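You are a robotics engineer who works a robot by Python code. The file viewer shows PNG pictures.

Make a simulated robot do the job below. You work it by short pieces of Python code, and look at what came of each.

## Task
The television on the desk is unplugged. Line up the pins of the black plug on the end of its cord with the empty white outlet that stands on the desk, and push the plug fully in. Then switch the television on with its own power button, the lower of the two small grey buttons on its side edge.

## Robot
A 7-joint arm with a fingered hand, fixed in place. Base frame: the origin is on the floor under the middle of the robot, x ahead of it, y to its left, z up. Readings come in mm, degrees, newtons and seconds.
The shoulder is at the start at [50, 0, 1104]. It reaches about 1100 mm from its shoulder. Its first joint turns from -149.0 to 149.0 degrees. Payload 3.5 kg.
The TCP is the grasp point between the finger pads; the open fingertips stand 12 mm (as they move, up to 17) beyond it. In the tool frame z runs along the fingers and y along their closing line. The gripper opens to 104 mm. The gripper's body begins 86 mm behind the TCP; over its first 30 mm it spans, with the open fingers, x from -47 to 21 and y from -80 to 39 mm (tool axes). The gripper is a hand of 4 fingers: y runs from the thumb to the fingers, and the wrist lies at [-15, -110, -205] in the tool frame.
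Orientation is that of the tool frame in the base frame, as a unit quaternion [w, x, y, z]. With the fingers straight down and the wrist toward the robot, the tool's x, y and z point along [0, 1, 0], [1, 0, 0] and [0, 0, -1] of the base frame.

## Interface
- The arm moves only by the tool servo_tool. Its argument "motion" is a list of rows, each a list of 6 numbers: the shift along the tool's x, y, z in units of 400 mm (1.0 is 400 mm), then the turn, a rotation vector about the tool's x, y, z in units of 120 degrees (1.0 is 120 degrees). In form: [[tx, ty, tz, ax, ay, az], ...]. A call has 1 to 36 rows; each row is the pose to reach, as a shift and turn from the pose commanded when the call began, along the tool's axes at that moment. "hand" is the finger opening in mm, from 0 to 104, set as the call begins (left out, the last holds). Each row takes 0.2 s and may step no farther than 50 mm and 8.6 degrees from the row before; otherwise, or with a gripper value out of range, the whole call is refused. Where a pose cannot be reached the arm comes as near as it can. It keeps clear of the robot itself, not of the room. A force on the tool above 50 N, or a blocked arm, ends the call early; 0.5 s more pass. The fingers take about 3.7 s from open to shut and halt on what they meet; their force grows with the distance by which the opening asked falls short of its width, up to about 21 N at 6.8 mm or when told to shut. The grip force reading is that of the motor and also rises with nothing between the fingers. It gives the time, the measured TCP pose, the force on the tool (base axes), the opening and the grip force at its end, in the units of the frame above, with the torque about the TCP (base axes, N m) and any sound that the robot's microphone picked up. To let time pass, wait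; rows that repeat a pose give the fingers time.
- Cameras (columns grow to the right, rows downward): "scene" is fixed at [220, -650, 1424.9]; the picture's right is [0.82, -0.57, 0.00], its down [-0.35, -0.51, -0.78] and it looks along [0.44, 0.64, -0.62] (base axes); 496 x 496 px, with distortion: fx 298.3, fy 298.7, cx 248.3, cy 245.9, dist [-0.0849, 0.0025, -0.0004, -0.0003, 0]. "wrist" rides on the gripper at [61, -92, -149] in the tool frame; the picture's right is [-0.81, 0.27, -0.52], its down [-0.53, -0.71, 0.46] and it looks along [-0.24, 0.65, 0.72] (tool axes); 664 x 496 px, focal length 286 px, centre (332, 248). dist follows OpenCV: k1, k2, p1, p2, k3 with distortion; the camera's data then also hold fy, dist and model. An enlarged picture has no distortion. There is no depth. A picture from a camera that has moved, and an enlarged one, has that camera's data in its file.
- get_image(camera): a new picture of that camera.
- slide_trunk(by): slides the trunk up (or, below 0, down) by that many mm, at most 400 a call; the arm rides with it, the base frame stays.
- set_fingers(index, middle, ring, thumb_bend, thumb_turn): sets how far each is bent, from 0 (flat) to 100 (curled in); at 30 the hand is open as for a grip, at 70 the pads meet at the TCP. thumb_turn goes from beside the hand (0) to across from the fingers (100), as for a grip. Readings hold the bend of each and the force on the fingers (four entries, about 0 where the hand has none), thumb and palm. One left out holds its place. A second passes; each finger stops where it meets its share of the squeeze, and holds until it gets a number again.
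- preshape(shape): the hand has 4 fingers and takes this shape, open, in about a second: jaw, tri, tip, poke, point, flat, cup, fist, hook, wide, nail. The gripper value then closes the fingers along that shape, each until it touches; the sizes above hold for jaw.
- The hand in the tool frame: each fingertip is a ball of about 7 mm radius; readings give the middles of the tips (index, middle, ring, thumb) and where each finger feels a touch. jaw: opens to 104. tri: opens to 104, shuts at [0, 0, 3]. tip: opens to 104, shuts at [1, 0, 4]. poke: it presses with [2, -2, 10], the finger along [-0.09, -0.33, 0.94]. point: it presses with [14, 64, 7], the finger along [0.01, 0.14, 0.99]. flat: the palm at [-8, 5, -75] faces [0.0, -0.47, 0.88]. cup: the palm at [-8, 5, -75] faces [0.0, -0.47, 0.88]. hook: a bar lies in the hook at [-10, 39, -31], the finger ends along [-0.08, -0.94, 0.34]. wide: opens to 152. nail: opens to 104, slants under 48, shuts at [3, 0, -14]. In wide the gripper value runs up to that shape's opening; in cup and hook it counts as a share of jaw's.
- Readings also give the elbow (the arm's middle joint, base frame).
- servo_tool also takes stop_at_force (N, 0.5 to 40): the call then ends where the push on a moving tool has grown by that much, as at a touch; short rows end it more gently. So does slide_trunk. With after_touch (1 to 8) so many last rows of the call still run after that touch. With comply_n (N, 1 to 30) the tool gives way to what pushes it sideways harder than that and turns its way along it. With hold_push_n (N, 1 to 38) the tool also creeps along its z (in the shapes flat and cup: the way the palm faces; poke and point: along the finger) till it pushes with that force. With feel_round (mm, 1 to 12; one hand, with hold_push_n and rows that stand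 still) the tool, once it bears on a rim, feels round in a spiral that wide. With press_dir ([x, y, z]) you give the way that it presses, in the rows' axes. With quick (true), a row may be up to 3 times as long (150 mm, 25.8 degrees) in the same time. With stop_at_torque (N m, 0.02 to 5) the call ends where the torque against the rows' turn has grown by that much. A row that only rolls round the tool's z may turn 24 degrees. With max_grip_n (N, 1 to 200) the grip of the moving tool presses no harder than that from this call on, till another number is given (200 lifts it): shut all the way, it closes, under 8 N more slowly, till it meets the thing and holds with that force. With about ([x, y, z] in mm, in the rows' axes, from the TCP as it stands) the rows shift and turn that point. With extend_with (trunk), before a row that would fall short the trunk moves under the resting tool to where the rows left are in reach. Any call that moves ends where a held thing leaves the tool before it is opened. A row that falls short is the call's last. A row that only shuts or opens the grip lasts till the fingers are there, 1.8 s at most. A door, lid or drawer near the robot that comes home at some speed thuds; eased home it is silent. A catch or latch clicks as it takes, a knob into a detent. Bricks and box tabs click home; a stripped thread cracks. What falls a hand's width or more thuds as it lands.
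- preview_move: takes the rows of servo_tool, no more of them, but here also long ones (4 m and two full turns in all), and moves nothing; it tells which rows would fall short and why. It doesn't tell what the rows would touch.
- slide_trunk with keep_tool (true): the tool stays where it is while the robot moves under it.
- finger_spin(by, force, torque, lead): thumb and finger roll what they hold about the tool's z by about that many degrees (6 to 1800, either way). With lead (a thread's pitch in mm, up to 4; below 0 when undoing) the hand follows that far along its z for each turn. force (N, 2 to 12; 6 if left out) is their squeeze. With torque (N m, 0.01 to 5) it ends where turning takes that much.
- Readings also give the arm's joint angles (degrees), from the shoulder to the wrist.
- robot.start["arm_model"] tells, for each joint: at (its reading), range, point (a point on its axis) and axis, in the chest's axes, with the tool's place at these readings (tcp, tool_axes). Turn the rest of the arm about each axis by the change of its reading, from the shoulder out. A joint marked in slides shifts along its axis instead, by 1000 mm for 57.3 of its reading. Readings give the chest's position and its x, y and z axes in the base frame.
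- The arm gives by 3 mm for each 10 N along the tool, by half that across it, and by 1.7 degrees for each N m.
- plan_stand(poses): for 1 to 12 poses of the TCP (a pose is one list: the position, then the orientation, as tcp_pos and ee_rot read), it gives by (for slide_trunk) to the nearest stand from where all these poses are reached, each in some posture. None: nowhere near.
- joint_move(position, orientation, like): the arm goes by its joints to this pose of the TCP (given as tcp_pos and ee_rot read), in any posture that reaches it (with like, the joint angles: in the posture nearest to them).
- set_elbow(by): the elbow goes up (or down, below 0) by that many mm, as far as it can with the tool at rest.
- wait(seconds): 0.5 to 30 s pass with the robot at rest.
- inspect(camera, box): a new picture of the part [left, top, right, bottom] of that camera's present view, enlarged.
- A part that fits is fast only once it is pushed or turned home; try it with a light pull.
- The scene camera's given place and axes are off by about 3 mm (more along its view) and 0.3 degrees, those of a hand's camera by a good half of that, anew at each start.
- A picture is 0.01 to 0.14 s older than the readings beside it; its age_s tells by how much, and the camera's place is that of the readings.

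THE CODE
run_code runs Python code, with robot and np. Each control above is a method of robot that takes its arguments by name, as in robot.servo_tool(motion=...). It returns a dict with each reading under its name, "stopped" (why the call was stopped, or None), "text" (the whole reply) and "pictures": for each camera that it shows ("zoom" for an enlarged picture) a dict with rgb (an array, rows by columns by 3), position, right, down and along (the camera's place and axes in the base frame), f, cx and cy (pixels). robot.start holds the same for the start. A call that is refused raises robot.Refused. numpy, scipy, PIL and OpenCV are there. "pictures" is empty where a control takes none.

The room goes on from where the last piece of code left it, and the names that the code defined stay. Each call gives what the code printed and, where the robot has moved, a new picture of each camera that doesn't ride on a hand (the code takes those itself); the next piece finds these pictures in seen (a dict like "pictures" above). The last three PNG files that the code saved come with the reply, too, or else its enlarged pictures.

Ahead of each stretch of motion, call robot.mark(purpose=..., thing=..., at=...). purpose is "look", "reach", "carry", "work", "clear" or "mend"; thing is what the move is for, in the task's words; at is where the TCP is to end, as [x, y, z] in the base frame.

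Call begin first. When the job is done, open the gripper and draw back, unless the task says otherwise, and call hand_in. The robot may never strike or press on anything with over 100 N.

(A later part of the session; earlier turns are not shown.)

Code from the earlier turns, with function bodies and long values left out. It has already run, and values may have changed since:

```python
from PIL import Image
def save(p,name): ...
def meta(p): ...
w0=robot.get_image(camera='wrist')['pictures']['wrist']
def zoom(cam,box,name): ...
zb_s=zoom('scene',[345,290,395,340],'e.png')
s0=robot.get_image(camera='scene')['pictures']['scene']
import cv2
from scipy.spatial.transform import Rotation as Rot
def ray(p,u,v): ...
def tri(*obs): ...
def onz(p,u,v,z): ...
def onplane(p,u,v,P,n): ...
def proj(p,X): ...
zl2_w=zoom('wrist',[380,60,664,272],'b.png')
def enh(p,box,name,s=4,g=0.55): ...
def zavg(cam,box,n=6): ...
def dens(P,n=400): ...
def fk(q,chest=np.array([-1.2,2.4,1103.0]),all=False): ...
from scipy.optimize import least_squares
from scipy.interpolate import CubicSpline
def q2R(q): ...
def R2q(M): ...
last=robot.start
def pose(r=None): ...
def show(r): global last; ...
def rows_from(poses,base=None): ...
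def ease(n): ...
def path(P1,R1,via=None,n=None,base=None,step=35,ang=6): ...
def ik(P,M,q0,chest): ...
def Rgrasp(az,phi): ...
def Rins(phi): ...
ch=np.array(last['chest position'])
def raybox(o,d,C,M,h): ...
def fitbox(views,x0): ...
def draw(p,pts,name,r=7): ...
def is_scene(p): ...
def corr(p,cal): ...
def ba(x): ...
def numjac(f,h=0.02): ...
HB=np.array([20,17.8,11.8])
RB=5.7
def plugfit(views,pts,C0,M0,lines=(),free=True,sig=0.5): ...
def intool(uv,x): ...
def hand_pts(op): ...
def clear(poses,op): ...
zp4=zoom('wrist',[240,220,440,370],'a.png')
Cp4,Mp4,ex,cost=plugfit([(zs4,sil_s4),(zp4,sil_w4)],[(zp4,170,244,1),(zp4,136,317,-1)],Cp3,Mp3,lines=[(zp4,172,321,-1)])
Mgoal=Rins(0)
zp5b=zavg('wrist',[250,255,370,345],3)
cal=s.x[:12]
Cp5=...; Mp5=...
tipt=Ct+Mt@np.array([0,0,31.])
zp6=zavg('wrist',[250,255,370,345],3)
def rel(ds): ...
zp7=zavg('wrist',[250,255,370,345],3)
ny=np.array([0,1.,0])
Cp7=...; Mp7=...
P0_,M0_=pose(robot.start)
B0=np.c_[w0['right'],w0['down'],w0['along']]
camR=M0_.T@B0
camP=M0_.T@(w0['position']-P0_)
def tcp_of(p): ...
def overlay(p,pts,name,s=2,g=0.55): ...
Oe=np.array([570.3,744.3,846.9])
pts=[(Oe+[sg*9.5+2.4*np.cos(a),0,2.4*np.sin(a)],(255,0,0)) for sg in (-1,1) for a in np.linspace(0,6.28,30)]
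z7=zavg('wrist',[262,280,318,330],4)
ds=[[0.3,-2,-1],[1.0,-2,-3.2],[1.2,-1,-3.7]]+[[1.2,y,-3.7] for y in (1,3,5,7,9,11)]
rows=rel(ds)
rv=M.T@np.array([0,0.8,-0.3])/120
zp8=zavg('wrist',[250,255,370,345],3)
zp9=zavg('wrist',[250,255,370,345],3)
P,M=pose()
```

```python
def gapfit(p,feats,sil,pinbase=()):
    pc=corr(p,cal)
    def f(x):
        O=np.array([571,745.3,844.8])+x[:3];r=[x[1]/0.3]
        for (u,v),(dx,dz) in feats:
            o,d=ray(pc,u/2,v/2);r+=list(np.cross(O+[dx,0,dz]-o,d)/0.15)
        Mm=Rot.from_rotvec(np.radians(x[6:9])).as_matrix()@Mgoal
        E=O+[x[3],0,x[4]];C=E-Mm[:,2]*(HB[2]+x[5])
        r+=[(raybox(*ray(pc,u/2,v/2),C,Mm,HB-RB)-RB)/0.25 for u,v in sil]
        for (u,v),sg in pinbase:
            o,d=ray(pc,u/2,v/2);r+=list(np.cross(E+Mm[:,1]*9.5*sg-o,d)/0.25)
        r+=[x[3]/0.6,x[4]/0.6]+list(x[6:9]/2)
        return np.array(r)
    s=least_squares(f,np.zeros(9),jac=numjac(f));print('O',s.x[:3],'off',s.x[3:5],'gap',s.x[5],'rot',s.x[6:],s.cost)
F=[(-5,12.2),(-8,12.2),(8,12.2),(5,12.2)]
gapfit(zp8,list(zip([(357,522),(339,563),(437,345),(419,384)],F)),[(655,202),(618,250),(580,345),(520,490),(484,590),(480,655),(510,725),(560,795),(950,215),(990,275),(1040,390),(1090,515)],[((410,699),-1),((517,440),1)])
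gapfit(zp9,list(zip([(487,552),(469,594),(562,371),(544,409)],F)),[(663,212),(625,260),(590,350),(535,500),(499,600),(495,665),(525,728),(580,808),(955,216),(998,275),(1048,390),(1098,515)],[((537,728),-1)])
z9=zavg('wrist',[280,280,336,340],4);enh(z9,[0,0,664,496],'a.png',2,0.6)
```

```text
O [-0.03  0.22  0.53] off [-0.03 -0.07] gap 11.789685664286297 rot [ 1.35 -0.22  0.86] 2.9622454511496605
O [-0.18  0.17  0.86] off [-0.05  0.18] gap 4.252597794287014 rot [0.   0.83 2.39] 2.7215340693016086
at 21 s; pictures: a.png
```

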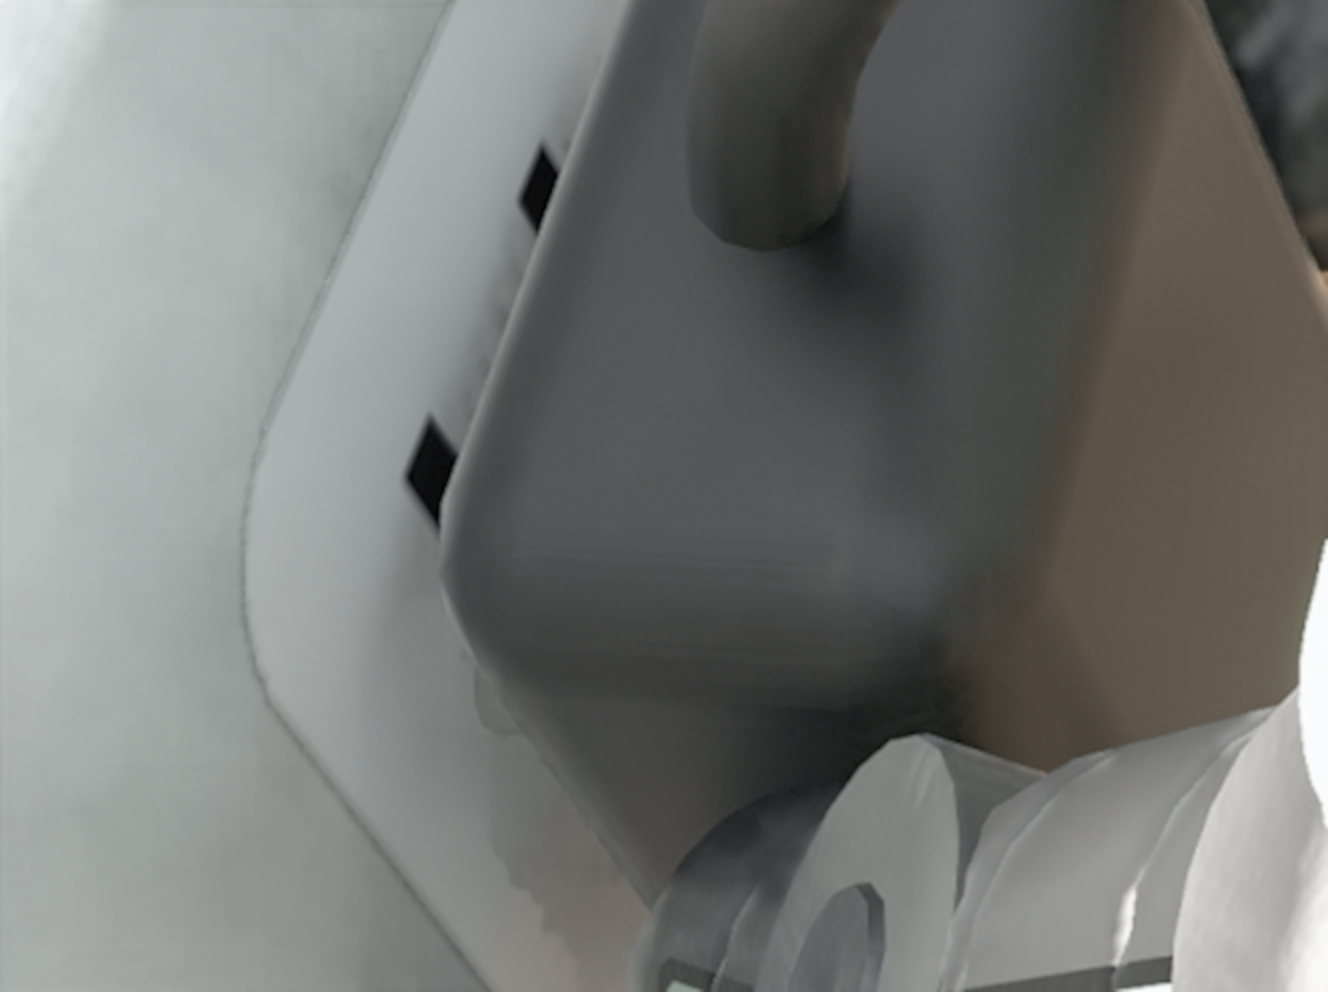

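```python
P,M=pose()
robot.mark(purpose='work',thing='black plug into the white outlet',at=(P+[0,5,0]).tolist())
rows=rel([[-0.3,y,0] for y in (3,6,8,9.5,11,12.5,14,15,16)]);rv=M.T@np.array([0,0,-1.5])/120
for i,r in enumerate(rows): r[3:]=map(float,rv*min(1,(i+1)/3))
show(robot.servo_tool(motion=rows,stop_at_force=26))
zp10=zavg('wrist',[250,255,370,345],3);enh(zp10,[0,0,664,496],'b.png',2,0.55)
P,M=pose();print(P+M@tipt,tcp_of(zp10)[0])
```

```text
time: 23.2
tcp_pos: [572.3, 730.4, 851.0]
ee_rot: [-0.296, 0.657, 0.628, 0.295]
force: [-1.2, -25.0, -0.3]
moment: [-0.07, 0.21, -0.07]
grip_width: 26.7
grasp_force: 20.4
shape: tri
bend: [61.0, 60.0, 100.0, 58.0, 100.0]
finger forces: [20.9, 10.8, 0.0, 0.0, 25.1, 0.0]
fingertips: [[8.0, 19.8, 3.9], [-8.9, 20.2, 4.2], [-25.1, -4.6, -66.6], [-3.0, -24.4, 3.1]]
touch: [[9.8, 16.7, 6.8], [-11.1, 15.0, 3.9], -, [-3.1, -19.9, 3.3]]
joint angles: [-54.3, 79.5, 9.0, 9.0, -22.9, -23.8, 90.5]
elbow: [399.5, 489.7, 994.2]
joints allow a turn about the tool's z of: [130.0, -20.0]
trunk travel left (down, up): [-589.0, 121.0]
chest position: [-0.6, -0.6, 1103.5]
chest axes: [[1.0, -0.0002, 0.0006], [0.0002, 1.0, 0.0007], [-0.0006, -0.0007, 1.0]]
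heard: snap
stopped: None
[571.41 768.27 846.55] [573.51 728.76 850.42]
at 23 s; pictures: scene, b.png
```

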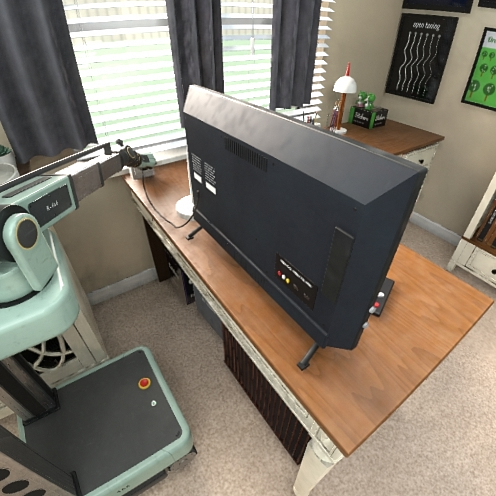

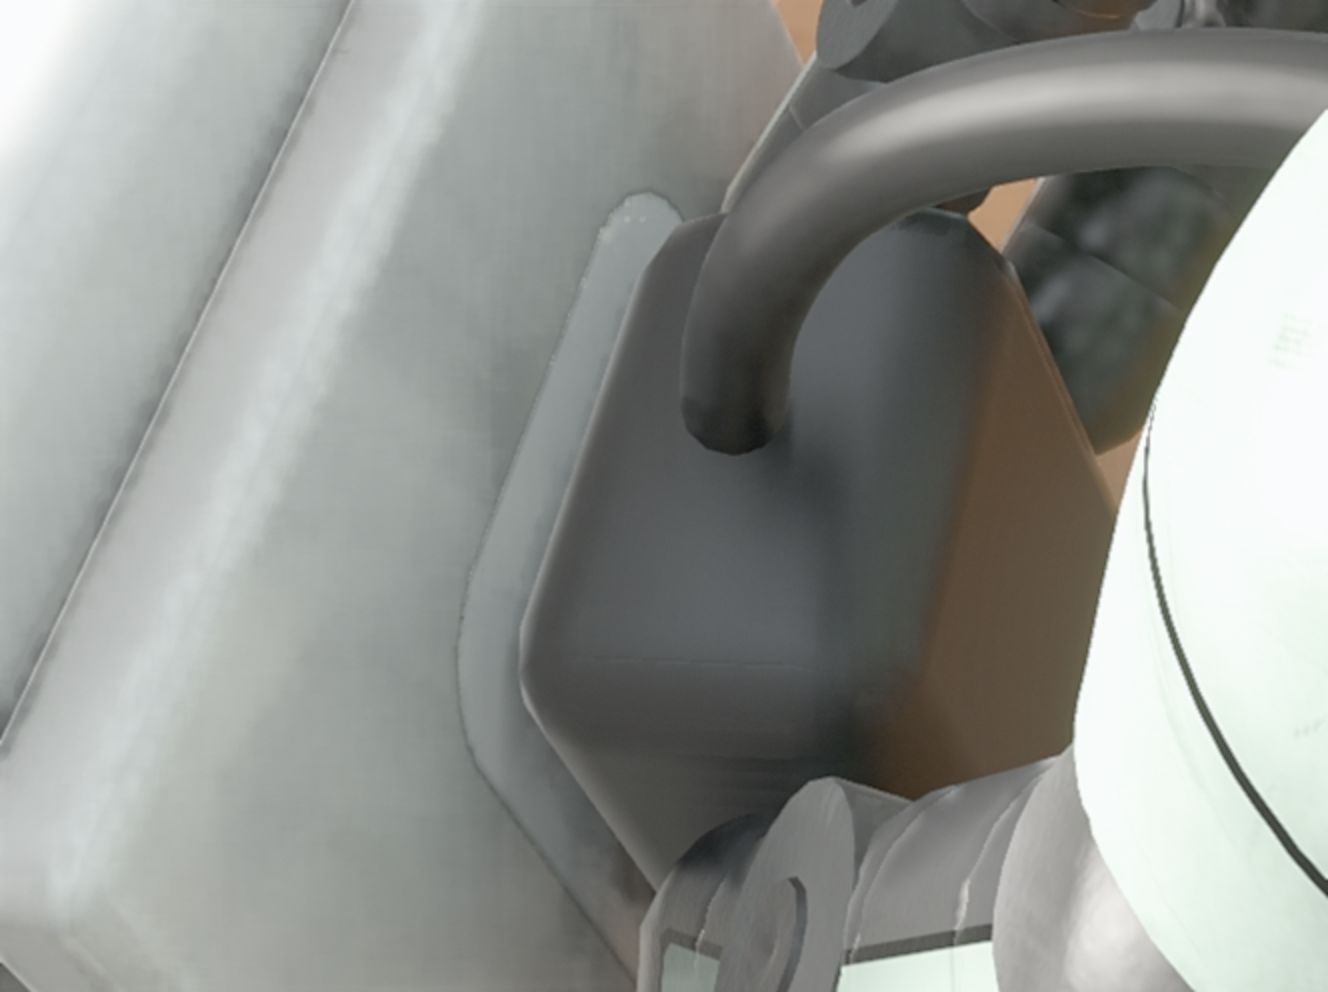

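```python
def gapfit2(p,outl,sil,sc=2):
    pc=corr(p,cal)
    def f(x):
        O=np.array([571,745.4,845.2])+x[:3];r=[x[1]/0.7]
        for u,v in outl:
            Q=np.abs((onplane(pc,u/sc,v/sc,O,ny)-O)[[0,2]])-(np.array([19.15,21.7])-8)
            r.append((np.linalg.norm(np.maximum(Q,0))+min(Q.max(),0)-8)/0.25)
        Mm=Rot.from_rotvec(np.radians(x[6:9])).as_matrix()@Mgoal
        E=O+[x[3],0,x[4]];C=E-Mm[:,2]*(HB[2]+x[5])
        r+=[(raybox(*ray(pc,u/sc,v/sc),C,Mm,HB-RB)-RB)/0.25 for u,v in sil]
        r+=[x[3]/0.2,x[4]/0.2]+list(x[6:9]/2)
        return np.array(r)
    s=least_squares(f,np.zeros(9),jac=numjac(f));print('O',s.x[:3],'off',s.x[3:5],'gap',s.x[5],'rot',s.x[6:],s.cost)
gapfit2(zp9,[(572,178),(535,203),(470,345),(380,555),(361,660),(376,740),(480,880),(615,215)],[(663,212),(625,260),(590,350),(535,500),(499,600),(495,665),(525,728),(580,808),(955,216),(998,275),(1048,390),(1098,515)])
gapfit2(zp10,[(643,192),(607,220),(550,365),(472,565),(457,665),(474,760),(560,875),(678,210)],[(685,222),(648,268),(615,360),(560,510),(525,610),(521,680),(550,742),(610,830),(968,218),(1012,275),(1062,390),(1112,505)])
```

```text
O [-0.05  0.23  0.47] off [ 0.03 -0.01] gap 4.262286319516381 rot [0.08 0.62 2.31] 1.556313051332064
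O [ 0.26 -0.19 -1.23] off [-0.01 -0.02] gap 0.3844754541024258 rot [0.02 0.28 0.7 ] 2.290636495193419
at 23 s; pictures: none, as the robot has not moved
```

```python
P,M=pose()
robot.mark(purpose='work',thing='black plug (light pull to check)',at=(P+[0,-3,0]).tolist())
show(robot.servo_tool(motion=rel([[0,y,0] for y in (-4,-8,-11,-13,-14)])))
zp11=zavg('wrist',[250,255,370,345],3);enh(zp11,[0,0,664,496],'b.png',2,0.55)
```

```text
time: 24.5
tcp_pos: [574.0, 727.0, 850.9]
ee_rot: [-0.297, 0.653, 0.631, 0.297]
force: [-0.3, -3.8, 1.0]
moment: [-0.02, 0.15, 0.07]
grip_width: 26.1
grasp_force: 20.5
shape: tri
bend: [60.0, 60.0, 100.0, 58.0, 100.0]
finger forces: [11.0, 11.1, 0.0, 0.0, 21.6, 0.0]
fingertips: [[9.4, 19.1, 3.8], [-8.9, 20.2, 4.2], [-25.1, -4.6, -66.6], [-1.5, -25.2, 3.3]]
touch: [[8.8, 15.4, 4.0], [-9.3, 15.7, 4.2], -, [-1.6, -20.1, 2.9]]
joint angles: [-54.0, 79.4, 8.9, 8.9, -22.1, -22.9, 89.4]
elbow: [406.5, 482.6, 990.7]
joints allow a turn about the tool's z of: [130.0, -20.0]
trunk travel left (down, up): [-589.0, 121.0]
chest position: [-1.4, 0.8, 1103.5]
chest axes: [[1.0, 0.0002, 0.0005], [-0.0002, 1.0, -0.001], [-0.0005, 0.001, 1.0]]
stopped: None
at 25 s; pictures: scene, b.png
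```

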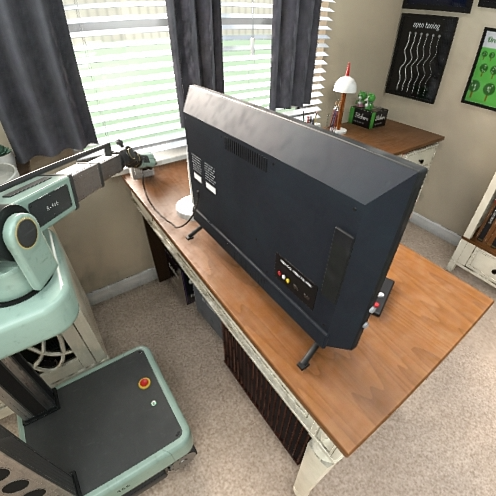

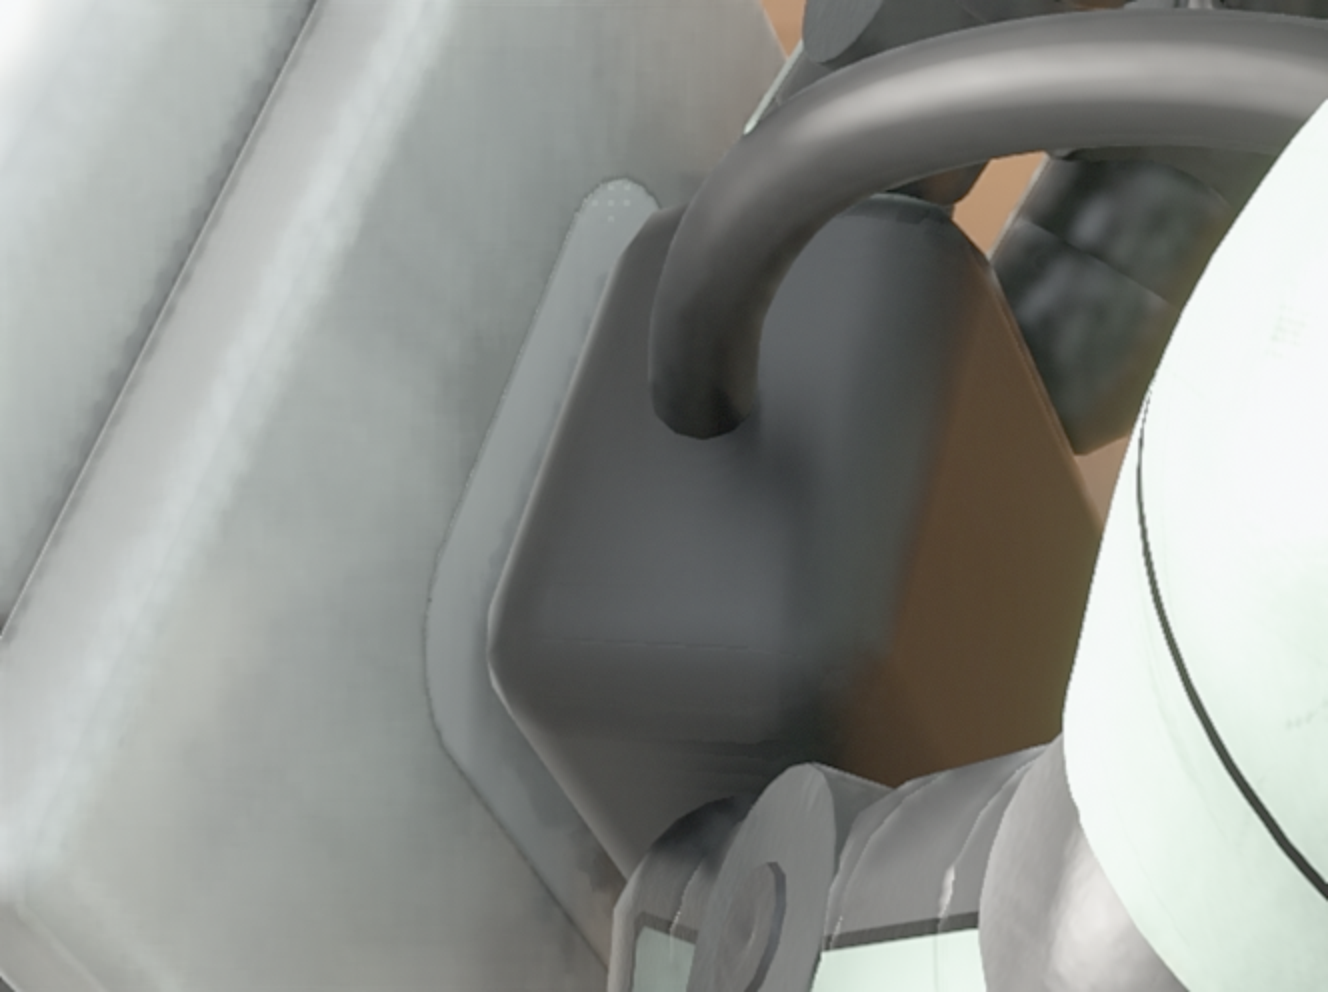

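```python
show(robot.servo_tool(motion=rel([[0,y,0] for y in (-2.5,-4.5)])))
zp12=zavg('wrist',[250,255,370,345],3);enh(zp12,[0,0,664,496],'b.png',2,0.55)
w12=robot.get_image(camera='wrist')['pictures']['wrist']; save(w12,'a.png')
zs12=zoom('scene',[105,130,225,250],'c.png')
```

```text
time: 25.2
tcp_pos: [572.3, 726.5, 849.4]
ee_rot: [-0.298, 0.651, 0.631, 0.299]
force: [1.0, 4.6, 0.5]
moment: [0.01, 0.02, 0.06]
grip_width: 25.8
grasp_force: 21.0
shape: tri
bend: [60.0, 59.0, 100.0, 58.0, 100.0]
finger forces: [11.1, 10.6, 0.0, 0.0, 20.2, 0.0]
fingertips: [[10.3, 20.0, 3.5], [-8.7, 20.7, 4.5], [-25.1, -4.6, -66.6], [-1.0, -24.9, 2.8]]
touch: [[10.4, 15.9, 3.6], [-9.7, 16.0, 4.1], -, [-0.7, -20.1, 3.0]]
joint angles: [-53.9, 79.3, 8.8, 8.8, -22.0, -22.6, 89.3]
elbow: [401.8, 485.0, 993.2]
joints allow a turn about the tool's z of: [130.0, -20.0]
trunk travel left (down, up): [-589.0, 121.0]
chest position: [-0.3, 1.3, 1103.2]
chest axes: [[1.0, 0.0002, 0.0004], [-0.0002, 1.0, -0.0017], [-0.0004, 0.0017, 1.0]]
stopped: None
c.png (496, 496, 3) {'position': array([ 220. , -650. , 1424.9]), 'right': array([ 0.82, -0.57,  0.  ]), 'down': array([-0.35, -0.51, -0.78]), 'along': array([ 0.44,  0.64, -0.62]), 'f': 1183.7, 'cx': 588.3, 'cy': 477.0, 'age_s': 0.065}
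at 25 s; pictures: scene, b.png, a.png, c.png
```

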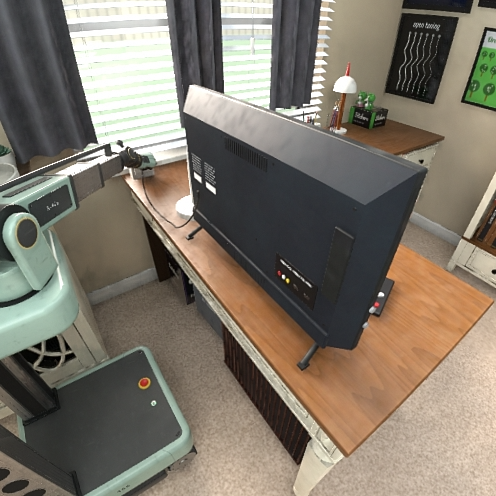

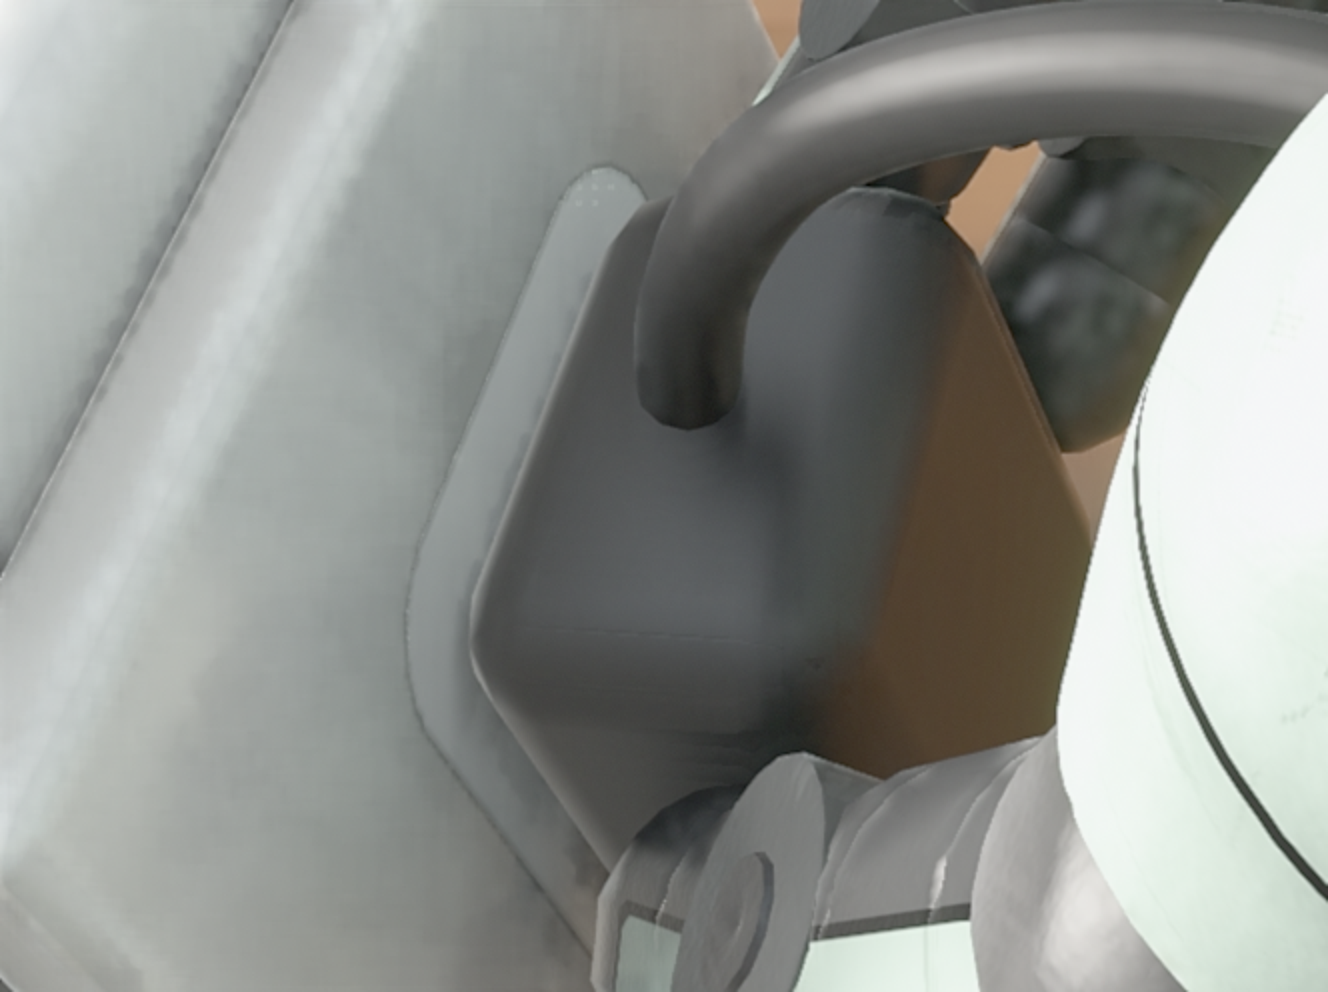

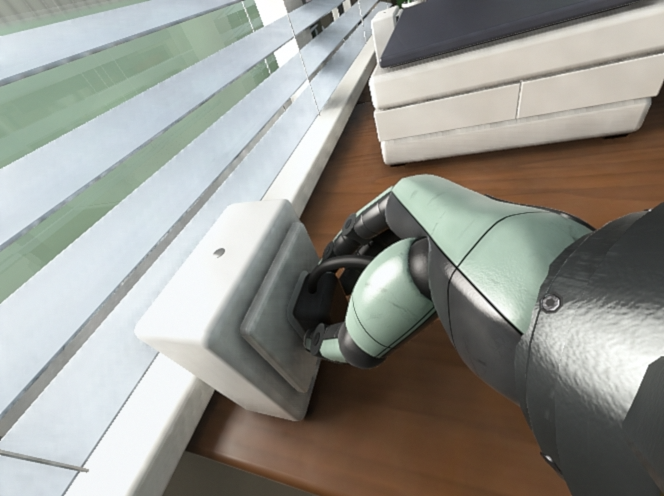

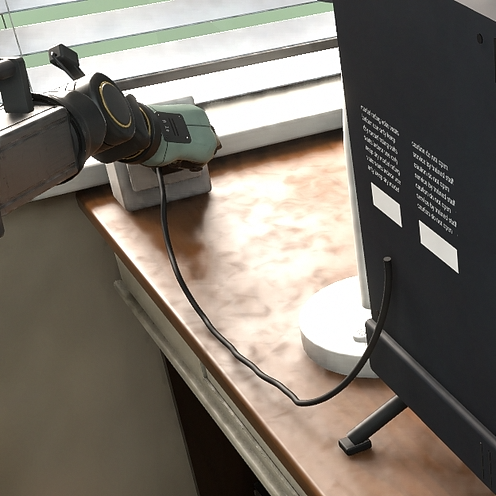

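```python
zt_r=zoom('scene',[355,150,440,235],'a.png')
zt_l=zoom('scene',[170,75,220,125],'b.png')
zt_b=zoom('scene',[290,280,400,390],'c.png')
sc=corr(s0,cal)
for n,uv in [('footL',(190,238)),('footR',(303,366)),('desk near corner',(347,456)),('desk right',(494,301)),('desk left',(124,176))]:
    print(n,onz(sc,*uv,778))
print(onz(sc,427,169,1264))
nx=np.array([1.,0,0])
for x in (620,628,636):
    print(x,onplane(corr(zb_s,cal),217,351,[x,0,0],nx),onplane(corr(zb_s,cal),281,203,[x,0,0],nx),onplane(sc,427,169,[x,0,0],nx))
```

```text
a.png (496, 496, 3) {'position': array([ 220. , -650. , 1424.9]), 'right': array([ 0.82, -0.57,  0.  ]), 'down': array([-0.35, -0.51, -0.78]), 'along': array([ 0.44,  0.64, -0.62]), 'f': 1583.1, 'cx': -572.6, 'cy': 543.6, 'age_s': 0.065}
b.png (496, 496, 3) {'position': array([ 220. , -650. , 1424.9]), 'right': array([ 0.82, -0.57,  0.  ]), 'down': array([-0.35, -0.51, -0.78]), 'along': array([ 0.44,  0.64, -0.62]), 'f': 2723.5, 'cx': 748.7, 'cy': 1614.3, 'age_s': 0.065}
c.png (496, 496, 3) {'position': array([ 220. , -650. , 1424.9]), 'right': array([ 0.82, -0.57,  0.  ]), 'down': array([-0.35, -0.51, -0.78]), 'along': array([ 0.44,  0.64, -0.62]), 'f': 1262.3, 'cx': -177.1, 'cy': -143.5, 'age_s': 0.065}
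footL [537.36 170.97 778.  ]
footR [ 534.33 -429.73  778.  ]
desk near corner [ 474.75 -622.25  778.  ]
desk right [1145.83 -623.1   778.  ]
desk left [488.54 834.25 778.  ]
[ 637.16 -484.98 1264.  ]
620 [ 620.   -496.1   938.32] [ 620.   -496.36  987.25] [ 620.   -491.89 1270.69]
628 [ 628.   -492.96  928.55] [ 628.   -493.23  978.46] [ 628.   -488.67 1267.57]
636 [ 636.   -489.83  918.79] [ 636.   -490.09  969.68] [ 636.   -485.45 1264.45]
at 25 s; pictures: a.png, b.png, c.png
```

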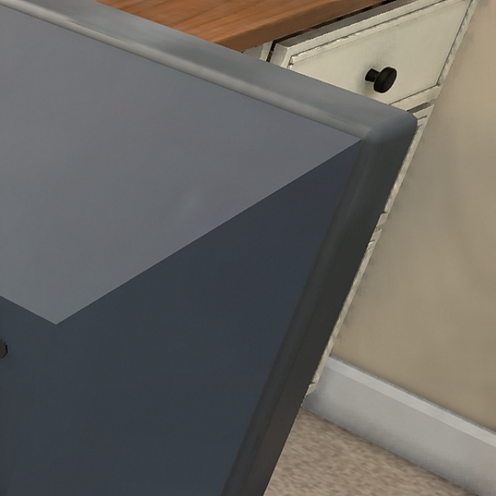

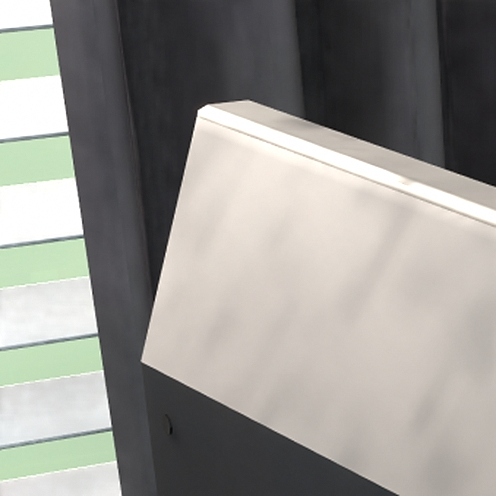

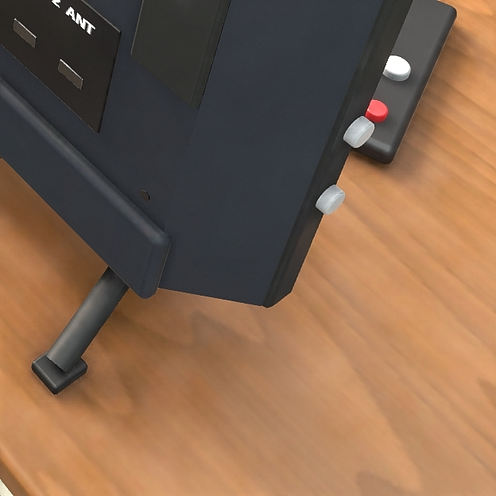

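```python
bl=tri((corr(zt_l,cal),142,361),(corr(zl2_w,cal),527,334));print(bl)
sl_=tri((corr(zt_l,cal),197,118),(corr(zl2_w,cal),609,116));print(sl_)
xb=bl[0][0]
print('back TR',onz(corr(zt_r,cal),55,324,bl[0][2]),'slab TR',onz(corr(zt_r,cal),360,140,sl_[0][2]))
print('bar',onplane(corr(zt_b,cal),150,296,[xb-5,0,0],nx),'anchor',onplane(corr(zs12,cal),388,260,[xb-3,0,0],nx))
from scipy.spatial.transform import RotationSpline
def Ryp(az,pitch):  # tool z azimuth, pitch down, tool x up
    return Rot.from_euler('z',az-90,degrees=True).as_matrix()@Rins(pitch)
fing=np.array([-0.09,-0.33,0.94]);Rb=Ryp(70,5);print('finger',Rb@fing)
Btn=np.array([628,-493,929.]);Pb=Btn-Rb@np.array([2,-2,10.])
W=np.array([-15,-110,-205.])
def spl(keys,n,ts=None):
    Ps=np.array([k[0] for k in keys],float)
    if ts is None: ts=np.r_[0,np.cumsum(np.linalg.norm(np.diff(Ps,axis=0),axis=1))]
    cs=CubicSpline(ts,Ps,bc_type='natural');rs=RotationSpline(ts,Rot.from_matrix([k[1] for k in keys]))
    v=np.minimum(1,np.minimum(np.arange(1,n+1)/3.5,np.arange(n,0,-1)/5.));s=np.cumsum(v)/v.sum()*ts[-1]
    return [(cs(t),rs(t).as_matrix()) for t in s]
P,M=pose()
P1=P-105*M[:,2]+[0,0,10]
keys=[(P1,M),([500,450,965],Ryp(108,28)),([470,225,965],Ryp(120,18)),([468,-80,955],Ryp(100,12)),([478,-400,942],Ryp(78,8)),([530,-535,934],Ryp(72,6)),(Pb+[0,-55,0],Rb)]
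pp=spl(keys,36)
def dTV(X):
    from scipy.spatial import ConvexHull
    return np.max(X@HULL[:,:3].T+HULL[:,3],axis=1)
from scipy.spatial import ConvexHull
HULL=ConvexHull([(xb-10,y,z) for y in(-440,185) for z in (800,1215)]+[(x,y,z) for x in (615,640) for y in (-493,235) for z in (800,1266)]).equations
q=last['joint angles'];prev=keys[0]
for p_,m_ in pp:
    q=ik(p_,m_,q,ch);hp=hand_pts(64)+[(W,60,0),(np.array([61,-92,-149.]),30,0),(W*0.6,40,0)]
    X=np.array([p_+m_@a for a,r,i in hp]);r=np.array([r for a,r,i in hp])
    print(q[[0,1,2,4,5,6]],p_.round(0),round((dTV(X)-r).min()),round(np.linalg.norm(p_-prev[0])),round(np.degrees(Rot.from_matrix(m_.T@prev[1]).magnitude()),1));prev=(p_,m_)
```

```text
(array([ 575.43,  186.28, 1205.33]), [0.49, 0.49])
(array([ 620.14,  224.98, 1261.9 ]), [0.39, 0.39])
back TR [ 574.7  -442.73 1205.33] slab TR [ 619.67 -481.81 1261.9 ]
bar [ 570.43 -447.95  843.9 ] anchor [572.43 134.31 971.78]
finger [ 0.01  0.99 -0.17]
[-48.96  85.01   6.35  -6.71 -26.16  71.98] [567. 636. 930.] 217 12 1.2
[-47.38  84.95   5.72   1.67 -25.01  63.38] [558. 615. 935.] 199 23 2.5
[-44.77  84.81   4.83  15.84 -24.42  48.83] [545. 584. 942.] 172 35 3.8
[-41.33  84.55   3.88  32.78 -25.84  31.39] [531. 547. 950.] 141 40 4.4
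[-37.42  84.16   3.05  47.34 -29.55  16.25] [518. 510. 957.] 108 40 4.3
[-33.03  83.63   2.36  58.22 -35.12   4.72] [506. 472. 963.] 76 40 4.2
[-28.18  82.94   1.81  65.75 -42.02  -3.54] [496. 434. 966.] 50 40 4.1
[-22.95  82.11   1.43  70.7  -49.66  -9.35] [488. 395. 968.] 45 40 3.8
[-17.5   81.19   1.18  73.84 -57.5  -13.49] [482. 356. 969.] 40 40 3.4
[-11.95  80.22   1.05  75.73 -65.08 -16.49] [477. 316. 968.] 35 40 2.9
[ -6.37  79.27   0.99  76.78 -72.08 -18.74] [473. 276. 967.] 31 40 2.3
[ -0.8   78.37   0.97  77.28 -78.26 -20.46] [471. 235. 965.] 18 40 1.6
[  4.8   77.57   0.98  77.46 -83.46 -21.78] [469. 195. 964.] 20 40 1.3
[ 10.43  76.88   1.    77.45 -87.74 -22.8 ] [468. 155. 962.] 23 40 1.7
[ 16.06  76.32   1.06  77.34 -91.24 -23.56] [467. 114. 961.] 25 40 2.3
[ 21.63  75.88   1.16  77.21 -94.07 -24.09] [467.  74. 960.] 28 40 2.9
[ 27.04  75.58   1.31  77.09 -96.33 -24.41] [467.  34. 959.] 32 40 3.3
[ 32.23  75.4    1.53  77.03 -98.08 -24.54] [468.  -6. 957.] 33 40 3.5
[ 37.12  75.32   1.81  77.04 -99.45 -24.49] [468. -45. 956.] 35 39 3.6
[  41.64   75.33    2.15   77.12 -100.53  -24.32] [468. -84. 955.] 37 39 3.6
[  45.77   75.41    2.57   77.26 -101.43  -24.03] [ 468. -123.  954.] 39 39 3.4
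[  49.52   75.55    3.06   77.47 -102.16  -23.65] [ 467. -162.  952.] 41 39 3.2
[  52.89   75.74    3.61   77.75 -102.72  -23.18] [ 467. -200.  951.] 42 39 3.0
[  55.89   75.97    4.24   78.11 -103.12  -22.62] [ 468. -239.  949.] 42 39 2.8
[  58.55   76.23    4.94   78.54 -103.36  -21.99] [ 469. -279.  947.] 42 40 2.7
[  60.87   76.52    5.72   79.04 -103.43  -21.29] [ 471. -320.  946.] 41 41 2.5
[  62.86   76.82    6.58   79.61 -103.36  -20.52] [ 474. -361.  944.] 39 42 2.4
[  64.55   77.14    7.53   80.24 -103.13  -19.69] [ 479. -405.  942.] 35 44 2.2
[  65.88   77.45    8.55   80.93 -102.71  -18.81] [ 486. -448.  940.] 33 44 2.1
[  66.58   77.74    9.56   81.7  -101.88  -17.93] [ 497. -489.  938.] 52 42 1.8
[  66.42   77.95   10.5    82.54 -100.48  -17.09] [ 516. -522.  935.] 62 38 1.5
[ 65.2   78.08  11.29  83.44 -98.38 -16.34] [ 545. -544.  933.] 56 36 1.2
[ 63.56  78.13  11.83  84.2  -96.24 -15.82] [ 575. -552.  931.] 61 31 0.7
[ 62.12  78.16  12.2   84.78 -94.46 -15.46] [ 600. -556.  929.] 62 25 0.5
[ 61.12  78.17  12.45  85.18 -93.23 -15.23] [ 618. -558.  928.] 50 17 0.3
[ 60.62  78.18  12.57  85.38 -92.61 -15.12] [ 626. -558.  928.] 44 9 0.2
at 25 s; pictures: none, as the robot has not moved
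```

```python
P,M=pose()
P1=P-115*M[:,2]+[0,0,15]
robot.mark(purpose='clear',thing='black plug',at=P1.tolist())
rows=[[0,0,0,0,0,0]]+rows_from(path(P1,M,n=7))
show(robot.servo_tool(motion=[[0]*6],hand=62))
print(last['grip_width'])
if last['grip_width']>48 and max(last['finger forces'])<1:
    show(robot.servo_tool(motion=rows_from(path(P1,M,n=7))))
w13=robot.get_image(camera='wrist')['pictures']['wrist']; save(w13,'a.png')
u,v=proj(w13,[571,735,846]);
zp13=zoom('wrist',[int(u-56),int(v-42),int(u+56),int(v+42)],'b.png')
zs13=zoom('scene',[95,115,225,245],'c.png')
```

```text
time: 27.1
tcp_pos: [572.2, 726.0, 849.5]
ee_rot: [-0.298, 0.652, 0.63, 0.298]
force: [0.1, -0.1, 0.1]
mean force: [0.12, 0.79, 0.37]
moment: [-0.03, 0.02, -0.02]
grip_width: 62.5
grasp_force: 0.0
shape: tri
bend: [46.0, 46.0, 95.0, 46.0, 100.0]
finger forces: [0.0, 0.0, 0.1, 0.0, 0.1, 0.1]
fingertips: [[9.0, 38.5, 4.1], [-9.1, 37.7, 4.4], [-24.6, -6.0, -54.5], [0.2, -39.2, 2.4]]
joint angles: [-53.9, 79.3, 8.8, 8.8, -22.1, -22.6, 89.4]
elbow: [401.0, 481.0, 991.3]
joints allow a turn about the tool's z of: [130.0, -20.0]
trunk travel left (down, up): [-589.0, 121.0]
chest position: [-0.4, 0.8, 1103.2]
chest axes: [[1.0, 0.0, 0.0005], [0.0, 1.0, -0.0013], [-0.0005, 0.0013, 1.0]]
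stopped: None
62.5
time: 29.0
tcp_pos: [568.9, 635.8, 939.4]
ee_rot: [-0.296, 0.655, 0.628, 0.3]
force: [-0.1, 0.4, -0.9]
moment: [0.02, 0.01, 0.02]
grip_width: 62.4
grasp_force: 0.1
shape: tri
bend: [46.0, 46.0, 95.0, 46.0, 100.0]
finger forces: [0.1, 0.1, 0.1, 0.0, 0.1, 0.0]
fingertips: [[9.0, 38.5, 4.1], [-9.1, 37.7, 4.4], [-24.6, -6.0, -54.5], [0.2, -39.2, 2.4]]
joint angles: [-49.5, 86.1, 6.4, 6.4, -10.7, -28.1, 76.2]
elbow: [388.9, 398.3, 1071.4]
joints allow a turn about the tool's z of: [130.0, -10.0]
trunk travel left (down, up): [-589.0, 121.0]
chest position: [-0.7, 0.9, 1103.9]
chest axes: [[1.0, 0.0, 0.0005], [0.0, 1.0, -0.0011], [-0.0005, 0.0011, 1.0]]
stopped: None
b.png (496, 664, 3) {'position': array([ 477.5,  566. , 1082.3]), 'right': array([ 0.24, -0.93, -0.29]), 'down': array([-0.72,  0.03, -0.69]), 'along': array([ 0.65,  0.37, -0.66]), 'f': 1689.6, 'cx': 733.5, 'cy': -360.2, 'age_s': 0.033}
c.png (496, 496, 3) {'position': array([ 220. , -650. , 1424.9]), 'right': array([ 0.82, -0.57,  0.  ]), 'down': array([-0.35, -0.51, -0.78]), 'along': array([ 0.44,  0.64, -0.62]), 'f': 1084.4, 'cx': 580.5, 'cy': 497.1, 'age_s': 0.077}
at 29 s; pictures: scene, a.png, b.png, c.png
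```

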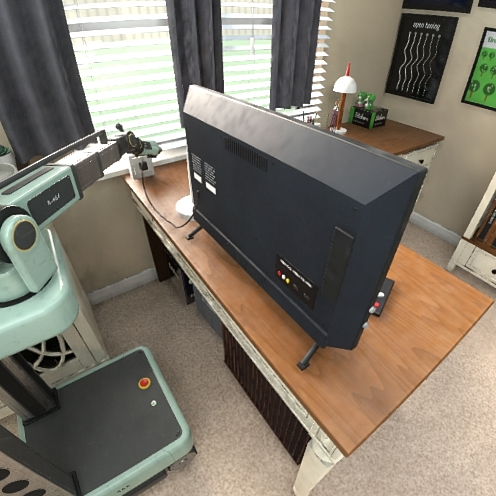

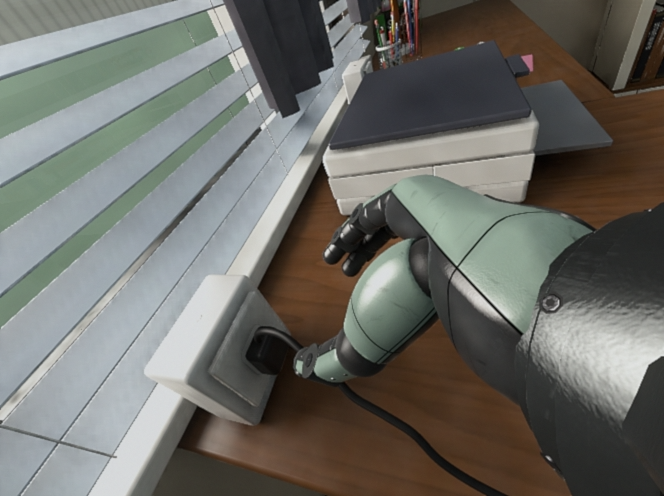

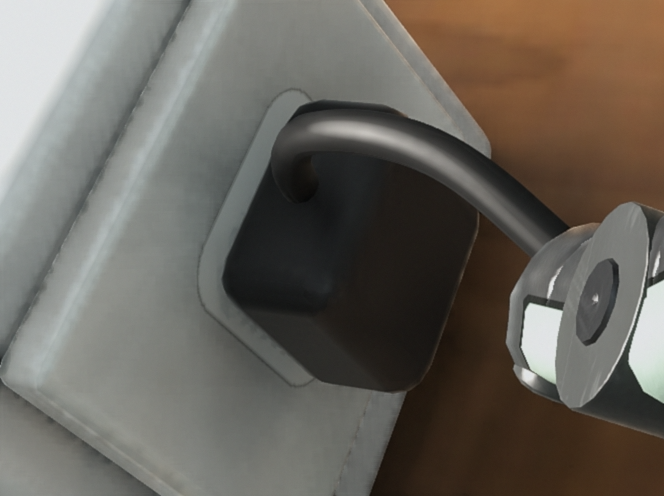

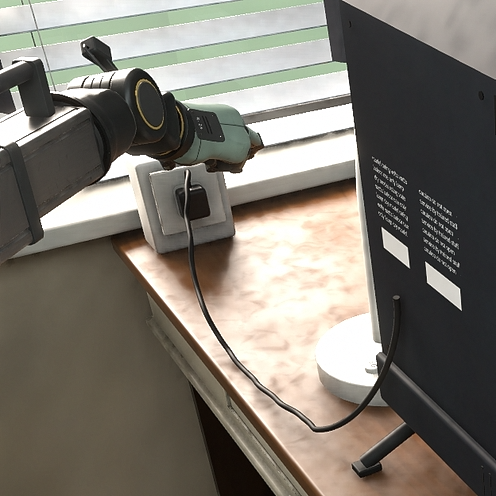

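```python
gapfit2(zp13,[(295,89),(277,98),(240,170),(203,247),(198,285),(210,313),(250,350),(296,387)],[(240,228),(226,262),(223,285),(232,302),(270,341),(315,378),(360,388),(405,391),(428,370),(450,305),(478,225),(320,100),(385,104)],sc=1)
P,M=pose()
keys=[(P,M),([495,455,985],Ryp(110,28)),([448,225,1000],Ryp(126,18)),([452,-80,985],Ryp(104,12)),([472,-400,955],Ryp(80,8)),([528,-538,938],Ryp(72,6)),(Pb+[0,-55,0],Rb)]
pp=spl(keys,36)
q=last['joint angles'];prev=keys[0]
for p_,m_ in pp:
    q=ik(p_,m_,q,ch);hp=hand_pts(64)+[(W,60,0),(np.array([61,-92,-149.]),30,0),(W*0.6,40,0)]
    X=np.array([p_+m_@a for a,r,i in hp]);r=np.array([r for a,r,i in hp])
    print(q[[0,1,2,4,5,6]],p_.round(0),round((dTV(X)-r).min()),round(np.linalg.norm(p_-prev[0])),round(np.degrees(Rot.from_matrix(m_.T@prev[1]).magnitude()),1));prev=(p_,m_)
print(robot.preview_move(motion=rows_from(pp))['text'])
```

```text
O [ 0.3   0.17 -0.5 ] off [-0.01 -0.01] gap -0.06618854420090955 rot [ 1.84 -0.54  0.85] 3.032914001585704
[-48.63  86.16   6.06  -6.59 -27.38  71.83] [564. 626. 942.] 213 12 1.4
[-46.92  86.21   5.44   2.61 -26.3   62.37] [555. 605. 948.] 194 23 2.9
[-44.11  86.23   4.57  17.81 -26.08  46.77] [542. 575. 957.] 166 35 4.4
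[-40.44  86.17   3.65  35.1  -28.32  28.97] [526. 539. 967.] 133 40 5.1
[-36.33  86.02   2.87  49.11 -33.05  14.44] [512. 502. 976.] 100 40 5.0
[-31.8   85.79   2.23  59.08 -39.66   3.93] [499. 465. 983.] 66 40 4.9
[-26.9   85.47   1.74  65.71 -47.49  -3.29] [486. 428. 989.] 46 40 4.7
[-21.76  85.08   1.39  69.99 -55.87  -8.2 ] [476. 389. 994.] 41 40 4.4
[-16.49  84.6    1.16  72.7  -64.22 -11.63] [466. 350. 997.] 35 40 3.9
[-11.17  84.07   1.01  74.38 -72.14 -14.11] [459. 311. 999.] 31 40 3.3
[ -5.79  83.48   0.92  75.38 -79.32 -15.98] [ 453.  271. 1000.] 29 40 2.4
[ -0.33  82.86   0.86  75.95 -85.54 -17.45] [ 448.  230. 1000.] 29 40 1.6
[  5.26  82.22   0.83  76.24 -90.68 -18.64] [ 446.  190. 1000.] 32 41 1.3
[ 10.98  81.58   0.82  76.38 -94.83 -19.6 ] [445. 150. 999.] 39 41 1.8
[ 16.76  80.98   0.86  76.42 -98.13 -20.38] [445. 109. 997.] 43 41 2.6
[  22.49   80.42    0.97   76.42 -100.7   -20.97] [445.  69. 995.] 45 40 3.3
[  28.06   79.93    1.14   76.43 -102.61  -21.38] [447.  28. 993.] 47 40 3.7
[  33.34   79.51    1.39   76.48 -103.99  -21.63] [449. -12. 990.] 50 40 4.0
[  38.25   79.16    1.71   76.58 -104.95  -21.73] [451. -51. 987.] 50 40 4.0
[  42.74   78.88    2.1    76.73 -105.65  -21.72] [452. -90. 984.] 50 39 3.9
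[  46.79   78.67    2.57   76.93 -106.19  -21.62] [ 454. -129.  981.] 51 39 3.6
[  50.43   78.51    3.1    77.17 -106.6   -21.44] [ 455. -167.  978.] 52 39 3.4
[  53.68   78.4     3.7    77.47 -106.84  -21.19] [ 456. -206.  974.] 52 39 3.1
[  56.56   78.33    4.37   77.84 -106.92  -20.85] [ 458. -245.  970.] 51 39 3.0
[  59.11   78.29    5.1    78.28 -106.82  -20.45] [ 460. -285.  967.] 50 40 2.8
[  61.34   78.27    5.91   78.8  -106.52  -19.97] [ 463. -326.  963.] 47 41 2.7
[  63.28   78.28    6.78   79.4  -106.    -19.41] [ 468. -367.  958.] 44 42 2.7
[  64.95   78.3     7.72   80.09 -105.25  -18.79] [ 474. -411.  954.] 39 44 2.7
[  66.24   78.34    8.71   80.85 -104.21  -18.1 ] [ 482. -455.  949.] 38 45 2.6
[  66.89   78.36    9.68   81.68 -102.76  -17.38] [ 495. -495.  945.] 58 42 2.4
[  66.65   78.36   10.58   82.56 -100.85  -16.7 ] [ 515. -527.  940.] 66 38 1.9
[ 65.34  78.32  11.33  83.47 -98.47 -16.1 ] [ 545. -547.  936.] 58 36 1.3
[ 63.64  78.27  11.85  84.21 -96.26 -15.68] [ 575. -554.  933.] 63 32 0.7
[ 62.16  78.22  12.21  84.79 -94.48 -15.4 ] [ 600. -557.  930.] 62 25 0.5
[ 61.13  78.2   12.45  85.18 -93.24 -15.21] [ 618. -558.  929.] 50 17 0.3
[ 60.62  78.18  12.57  85.38 -92.61 -15.12] [ 626. -558.  928.] 44 9 0.2
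every row is in reach
fingertips at the last pose, as now bent (base frame): [[671.0, -565.0, 939.0], [671.0, -567.0, 921.0], [608.0, -608.0, 910.0], [598.0, -541.0, 930.0]]
at 29 s; pictures: scene
```

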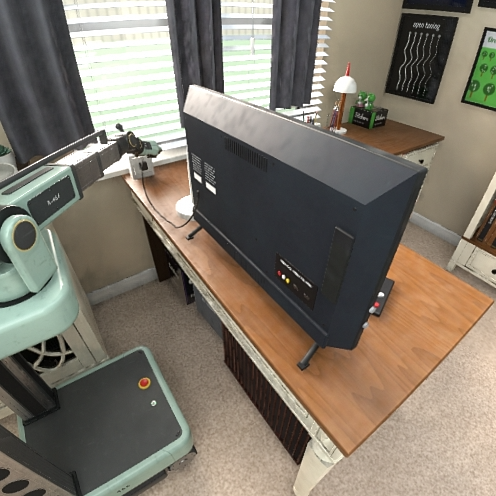

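```python
robot.mark(purpose='reach',thing="television's power button",at=(Pb+[0,-55,0]).tolist())
show(robot.preshape(shape='poke'))
show(robot.servo_tool(motion=rows_from(pp,base=keys[0])))
w14=robot.get_image(camera='wrist')['pictures']['wrist']; save(w14,'a.png')
u,v=proj(w14,Btn+[0,0,20]);print(u,v)
zb14=zoom('wrist',[int(u-80),int(v-60),int(u+80),int(v+60)],'b.png')
zs14=zoom('scene',[335,285,435,385],'c.png')
```

```text
time: 30.6
tcp_pos: [569.0, 635.8, 939.1]
ee_rot: [-0.296, 0.655, 0.628, 0.3]
force: [-0.4, -0.3, -0.4]
moment: [0.0, 0.0, 0.02]
grip_width: 0.0
grasp_force: 0.0
shape: poke
bend: [69.0, 90.0, 93.0, 100.0, 95.0]
finger forces: [0.0, 0.0, 0.0, 0.0, 0.0, 0.0]
fingertips: [[2.4, 6.3, 3.8], [-9.7, -3.9, -41.5], [-25.3, -7.4, -52.0], [9.8, 1.7, -38.2]]
joint angles: [-49.5, 86.1, 6.4, 6.4, -10.8, -28.1, 76.2]
elbow: [390.1, 394.6, 1069.8]
trunk travel left (down, up): [-589.0, 121.0]
chest position: [-0.7, 1.0, 1103.9]
chest axes: [[1.0, 0.0, 0.0005], [0.0, 1.0, -0.0011], [-0.0005, 0.0011, 1.0]]
stopped: None
time: 38.9
tcp_pos: [632.2, -556.6, 930.4]
ee_rot: [-0.388, 0.604, 0.426, 0.551]
force: [-0.2, -0.9, 0.3]
moment: [0.0, -0.04, 0.03]
grip_width: 0.0
grasp_force: 0.0
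shape: poke
bend: [71.0, 93.0, 95.0, 100.0, 100.0]
finger forces: [0.1, 0.0, 0.0, 0.0, 0.0, 0.0]
fingertips: [[1.7, 0.9, 2.6], [-9.3, -4.7, -47.3], [-25.1, -7.3, -55.1], [5.7, -3.7, -41.0]]
joint angles: [60.1, 78.4, 12.6, 12.6, 85.3, -92.5, -15.2]
elbow: [411.7, -628.2, 952.3]
joints allow a turn about the tool's z of: [70.0, -30.0]
trunk travel left (down, up): [-589.0, 121.0]
chest position: [0.2, -1.2, 1103.3]
chest axes: [[1.0, 0.0, 0.0005], [0.0, 1.0, 0.0006], [-0.0005, -0.0006, 1.0]]
stopped: None
249.78194950255568 344.82932168796583
b.png (496, 664, 3) {'position': array([ 498.7, -661. , 1005.9]), 'right': array([ 0.06, -0.65, -0.76]), 'down': array([-0.53,  0.62, -0.58]), 'along': array([ 0.84,  0.44, -0.31]), 'f': 1182.7, 'cx': 675.1, 'cy': -148.8, 'age_s': 0.021}
c.png (496, 496, 3) {'position': array([ 220. , -650. , 1424.9]), 'right': array([ 0.82, -0.57,  0.  ]), 'down': array([-0.35, -0.51, -0.78]), 'along': array([ 0.44,  0.64, -0.62]), 'f': 1336.9, 'cx': -392.2, 'cy': -171.0, 'age_s': 0.099}
at 39 s; pictures: scene, a.png, b.png, c.png
```

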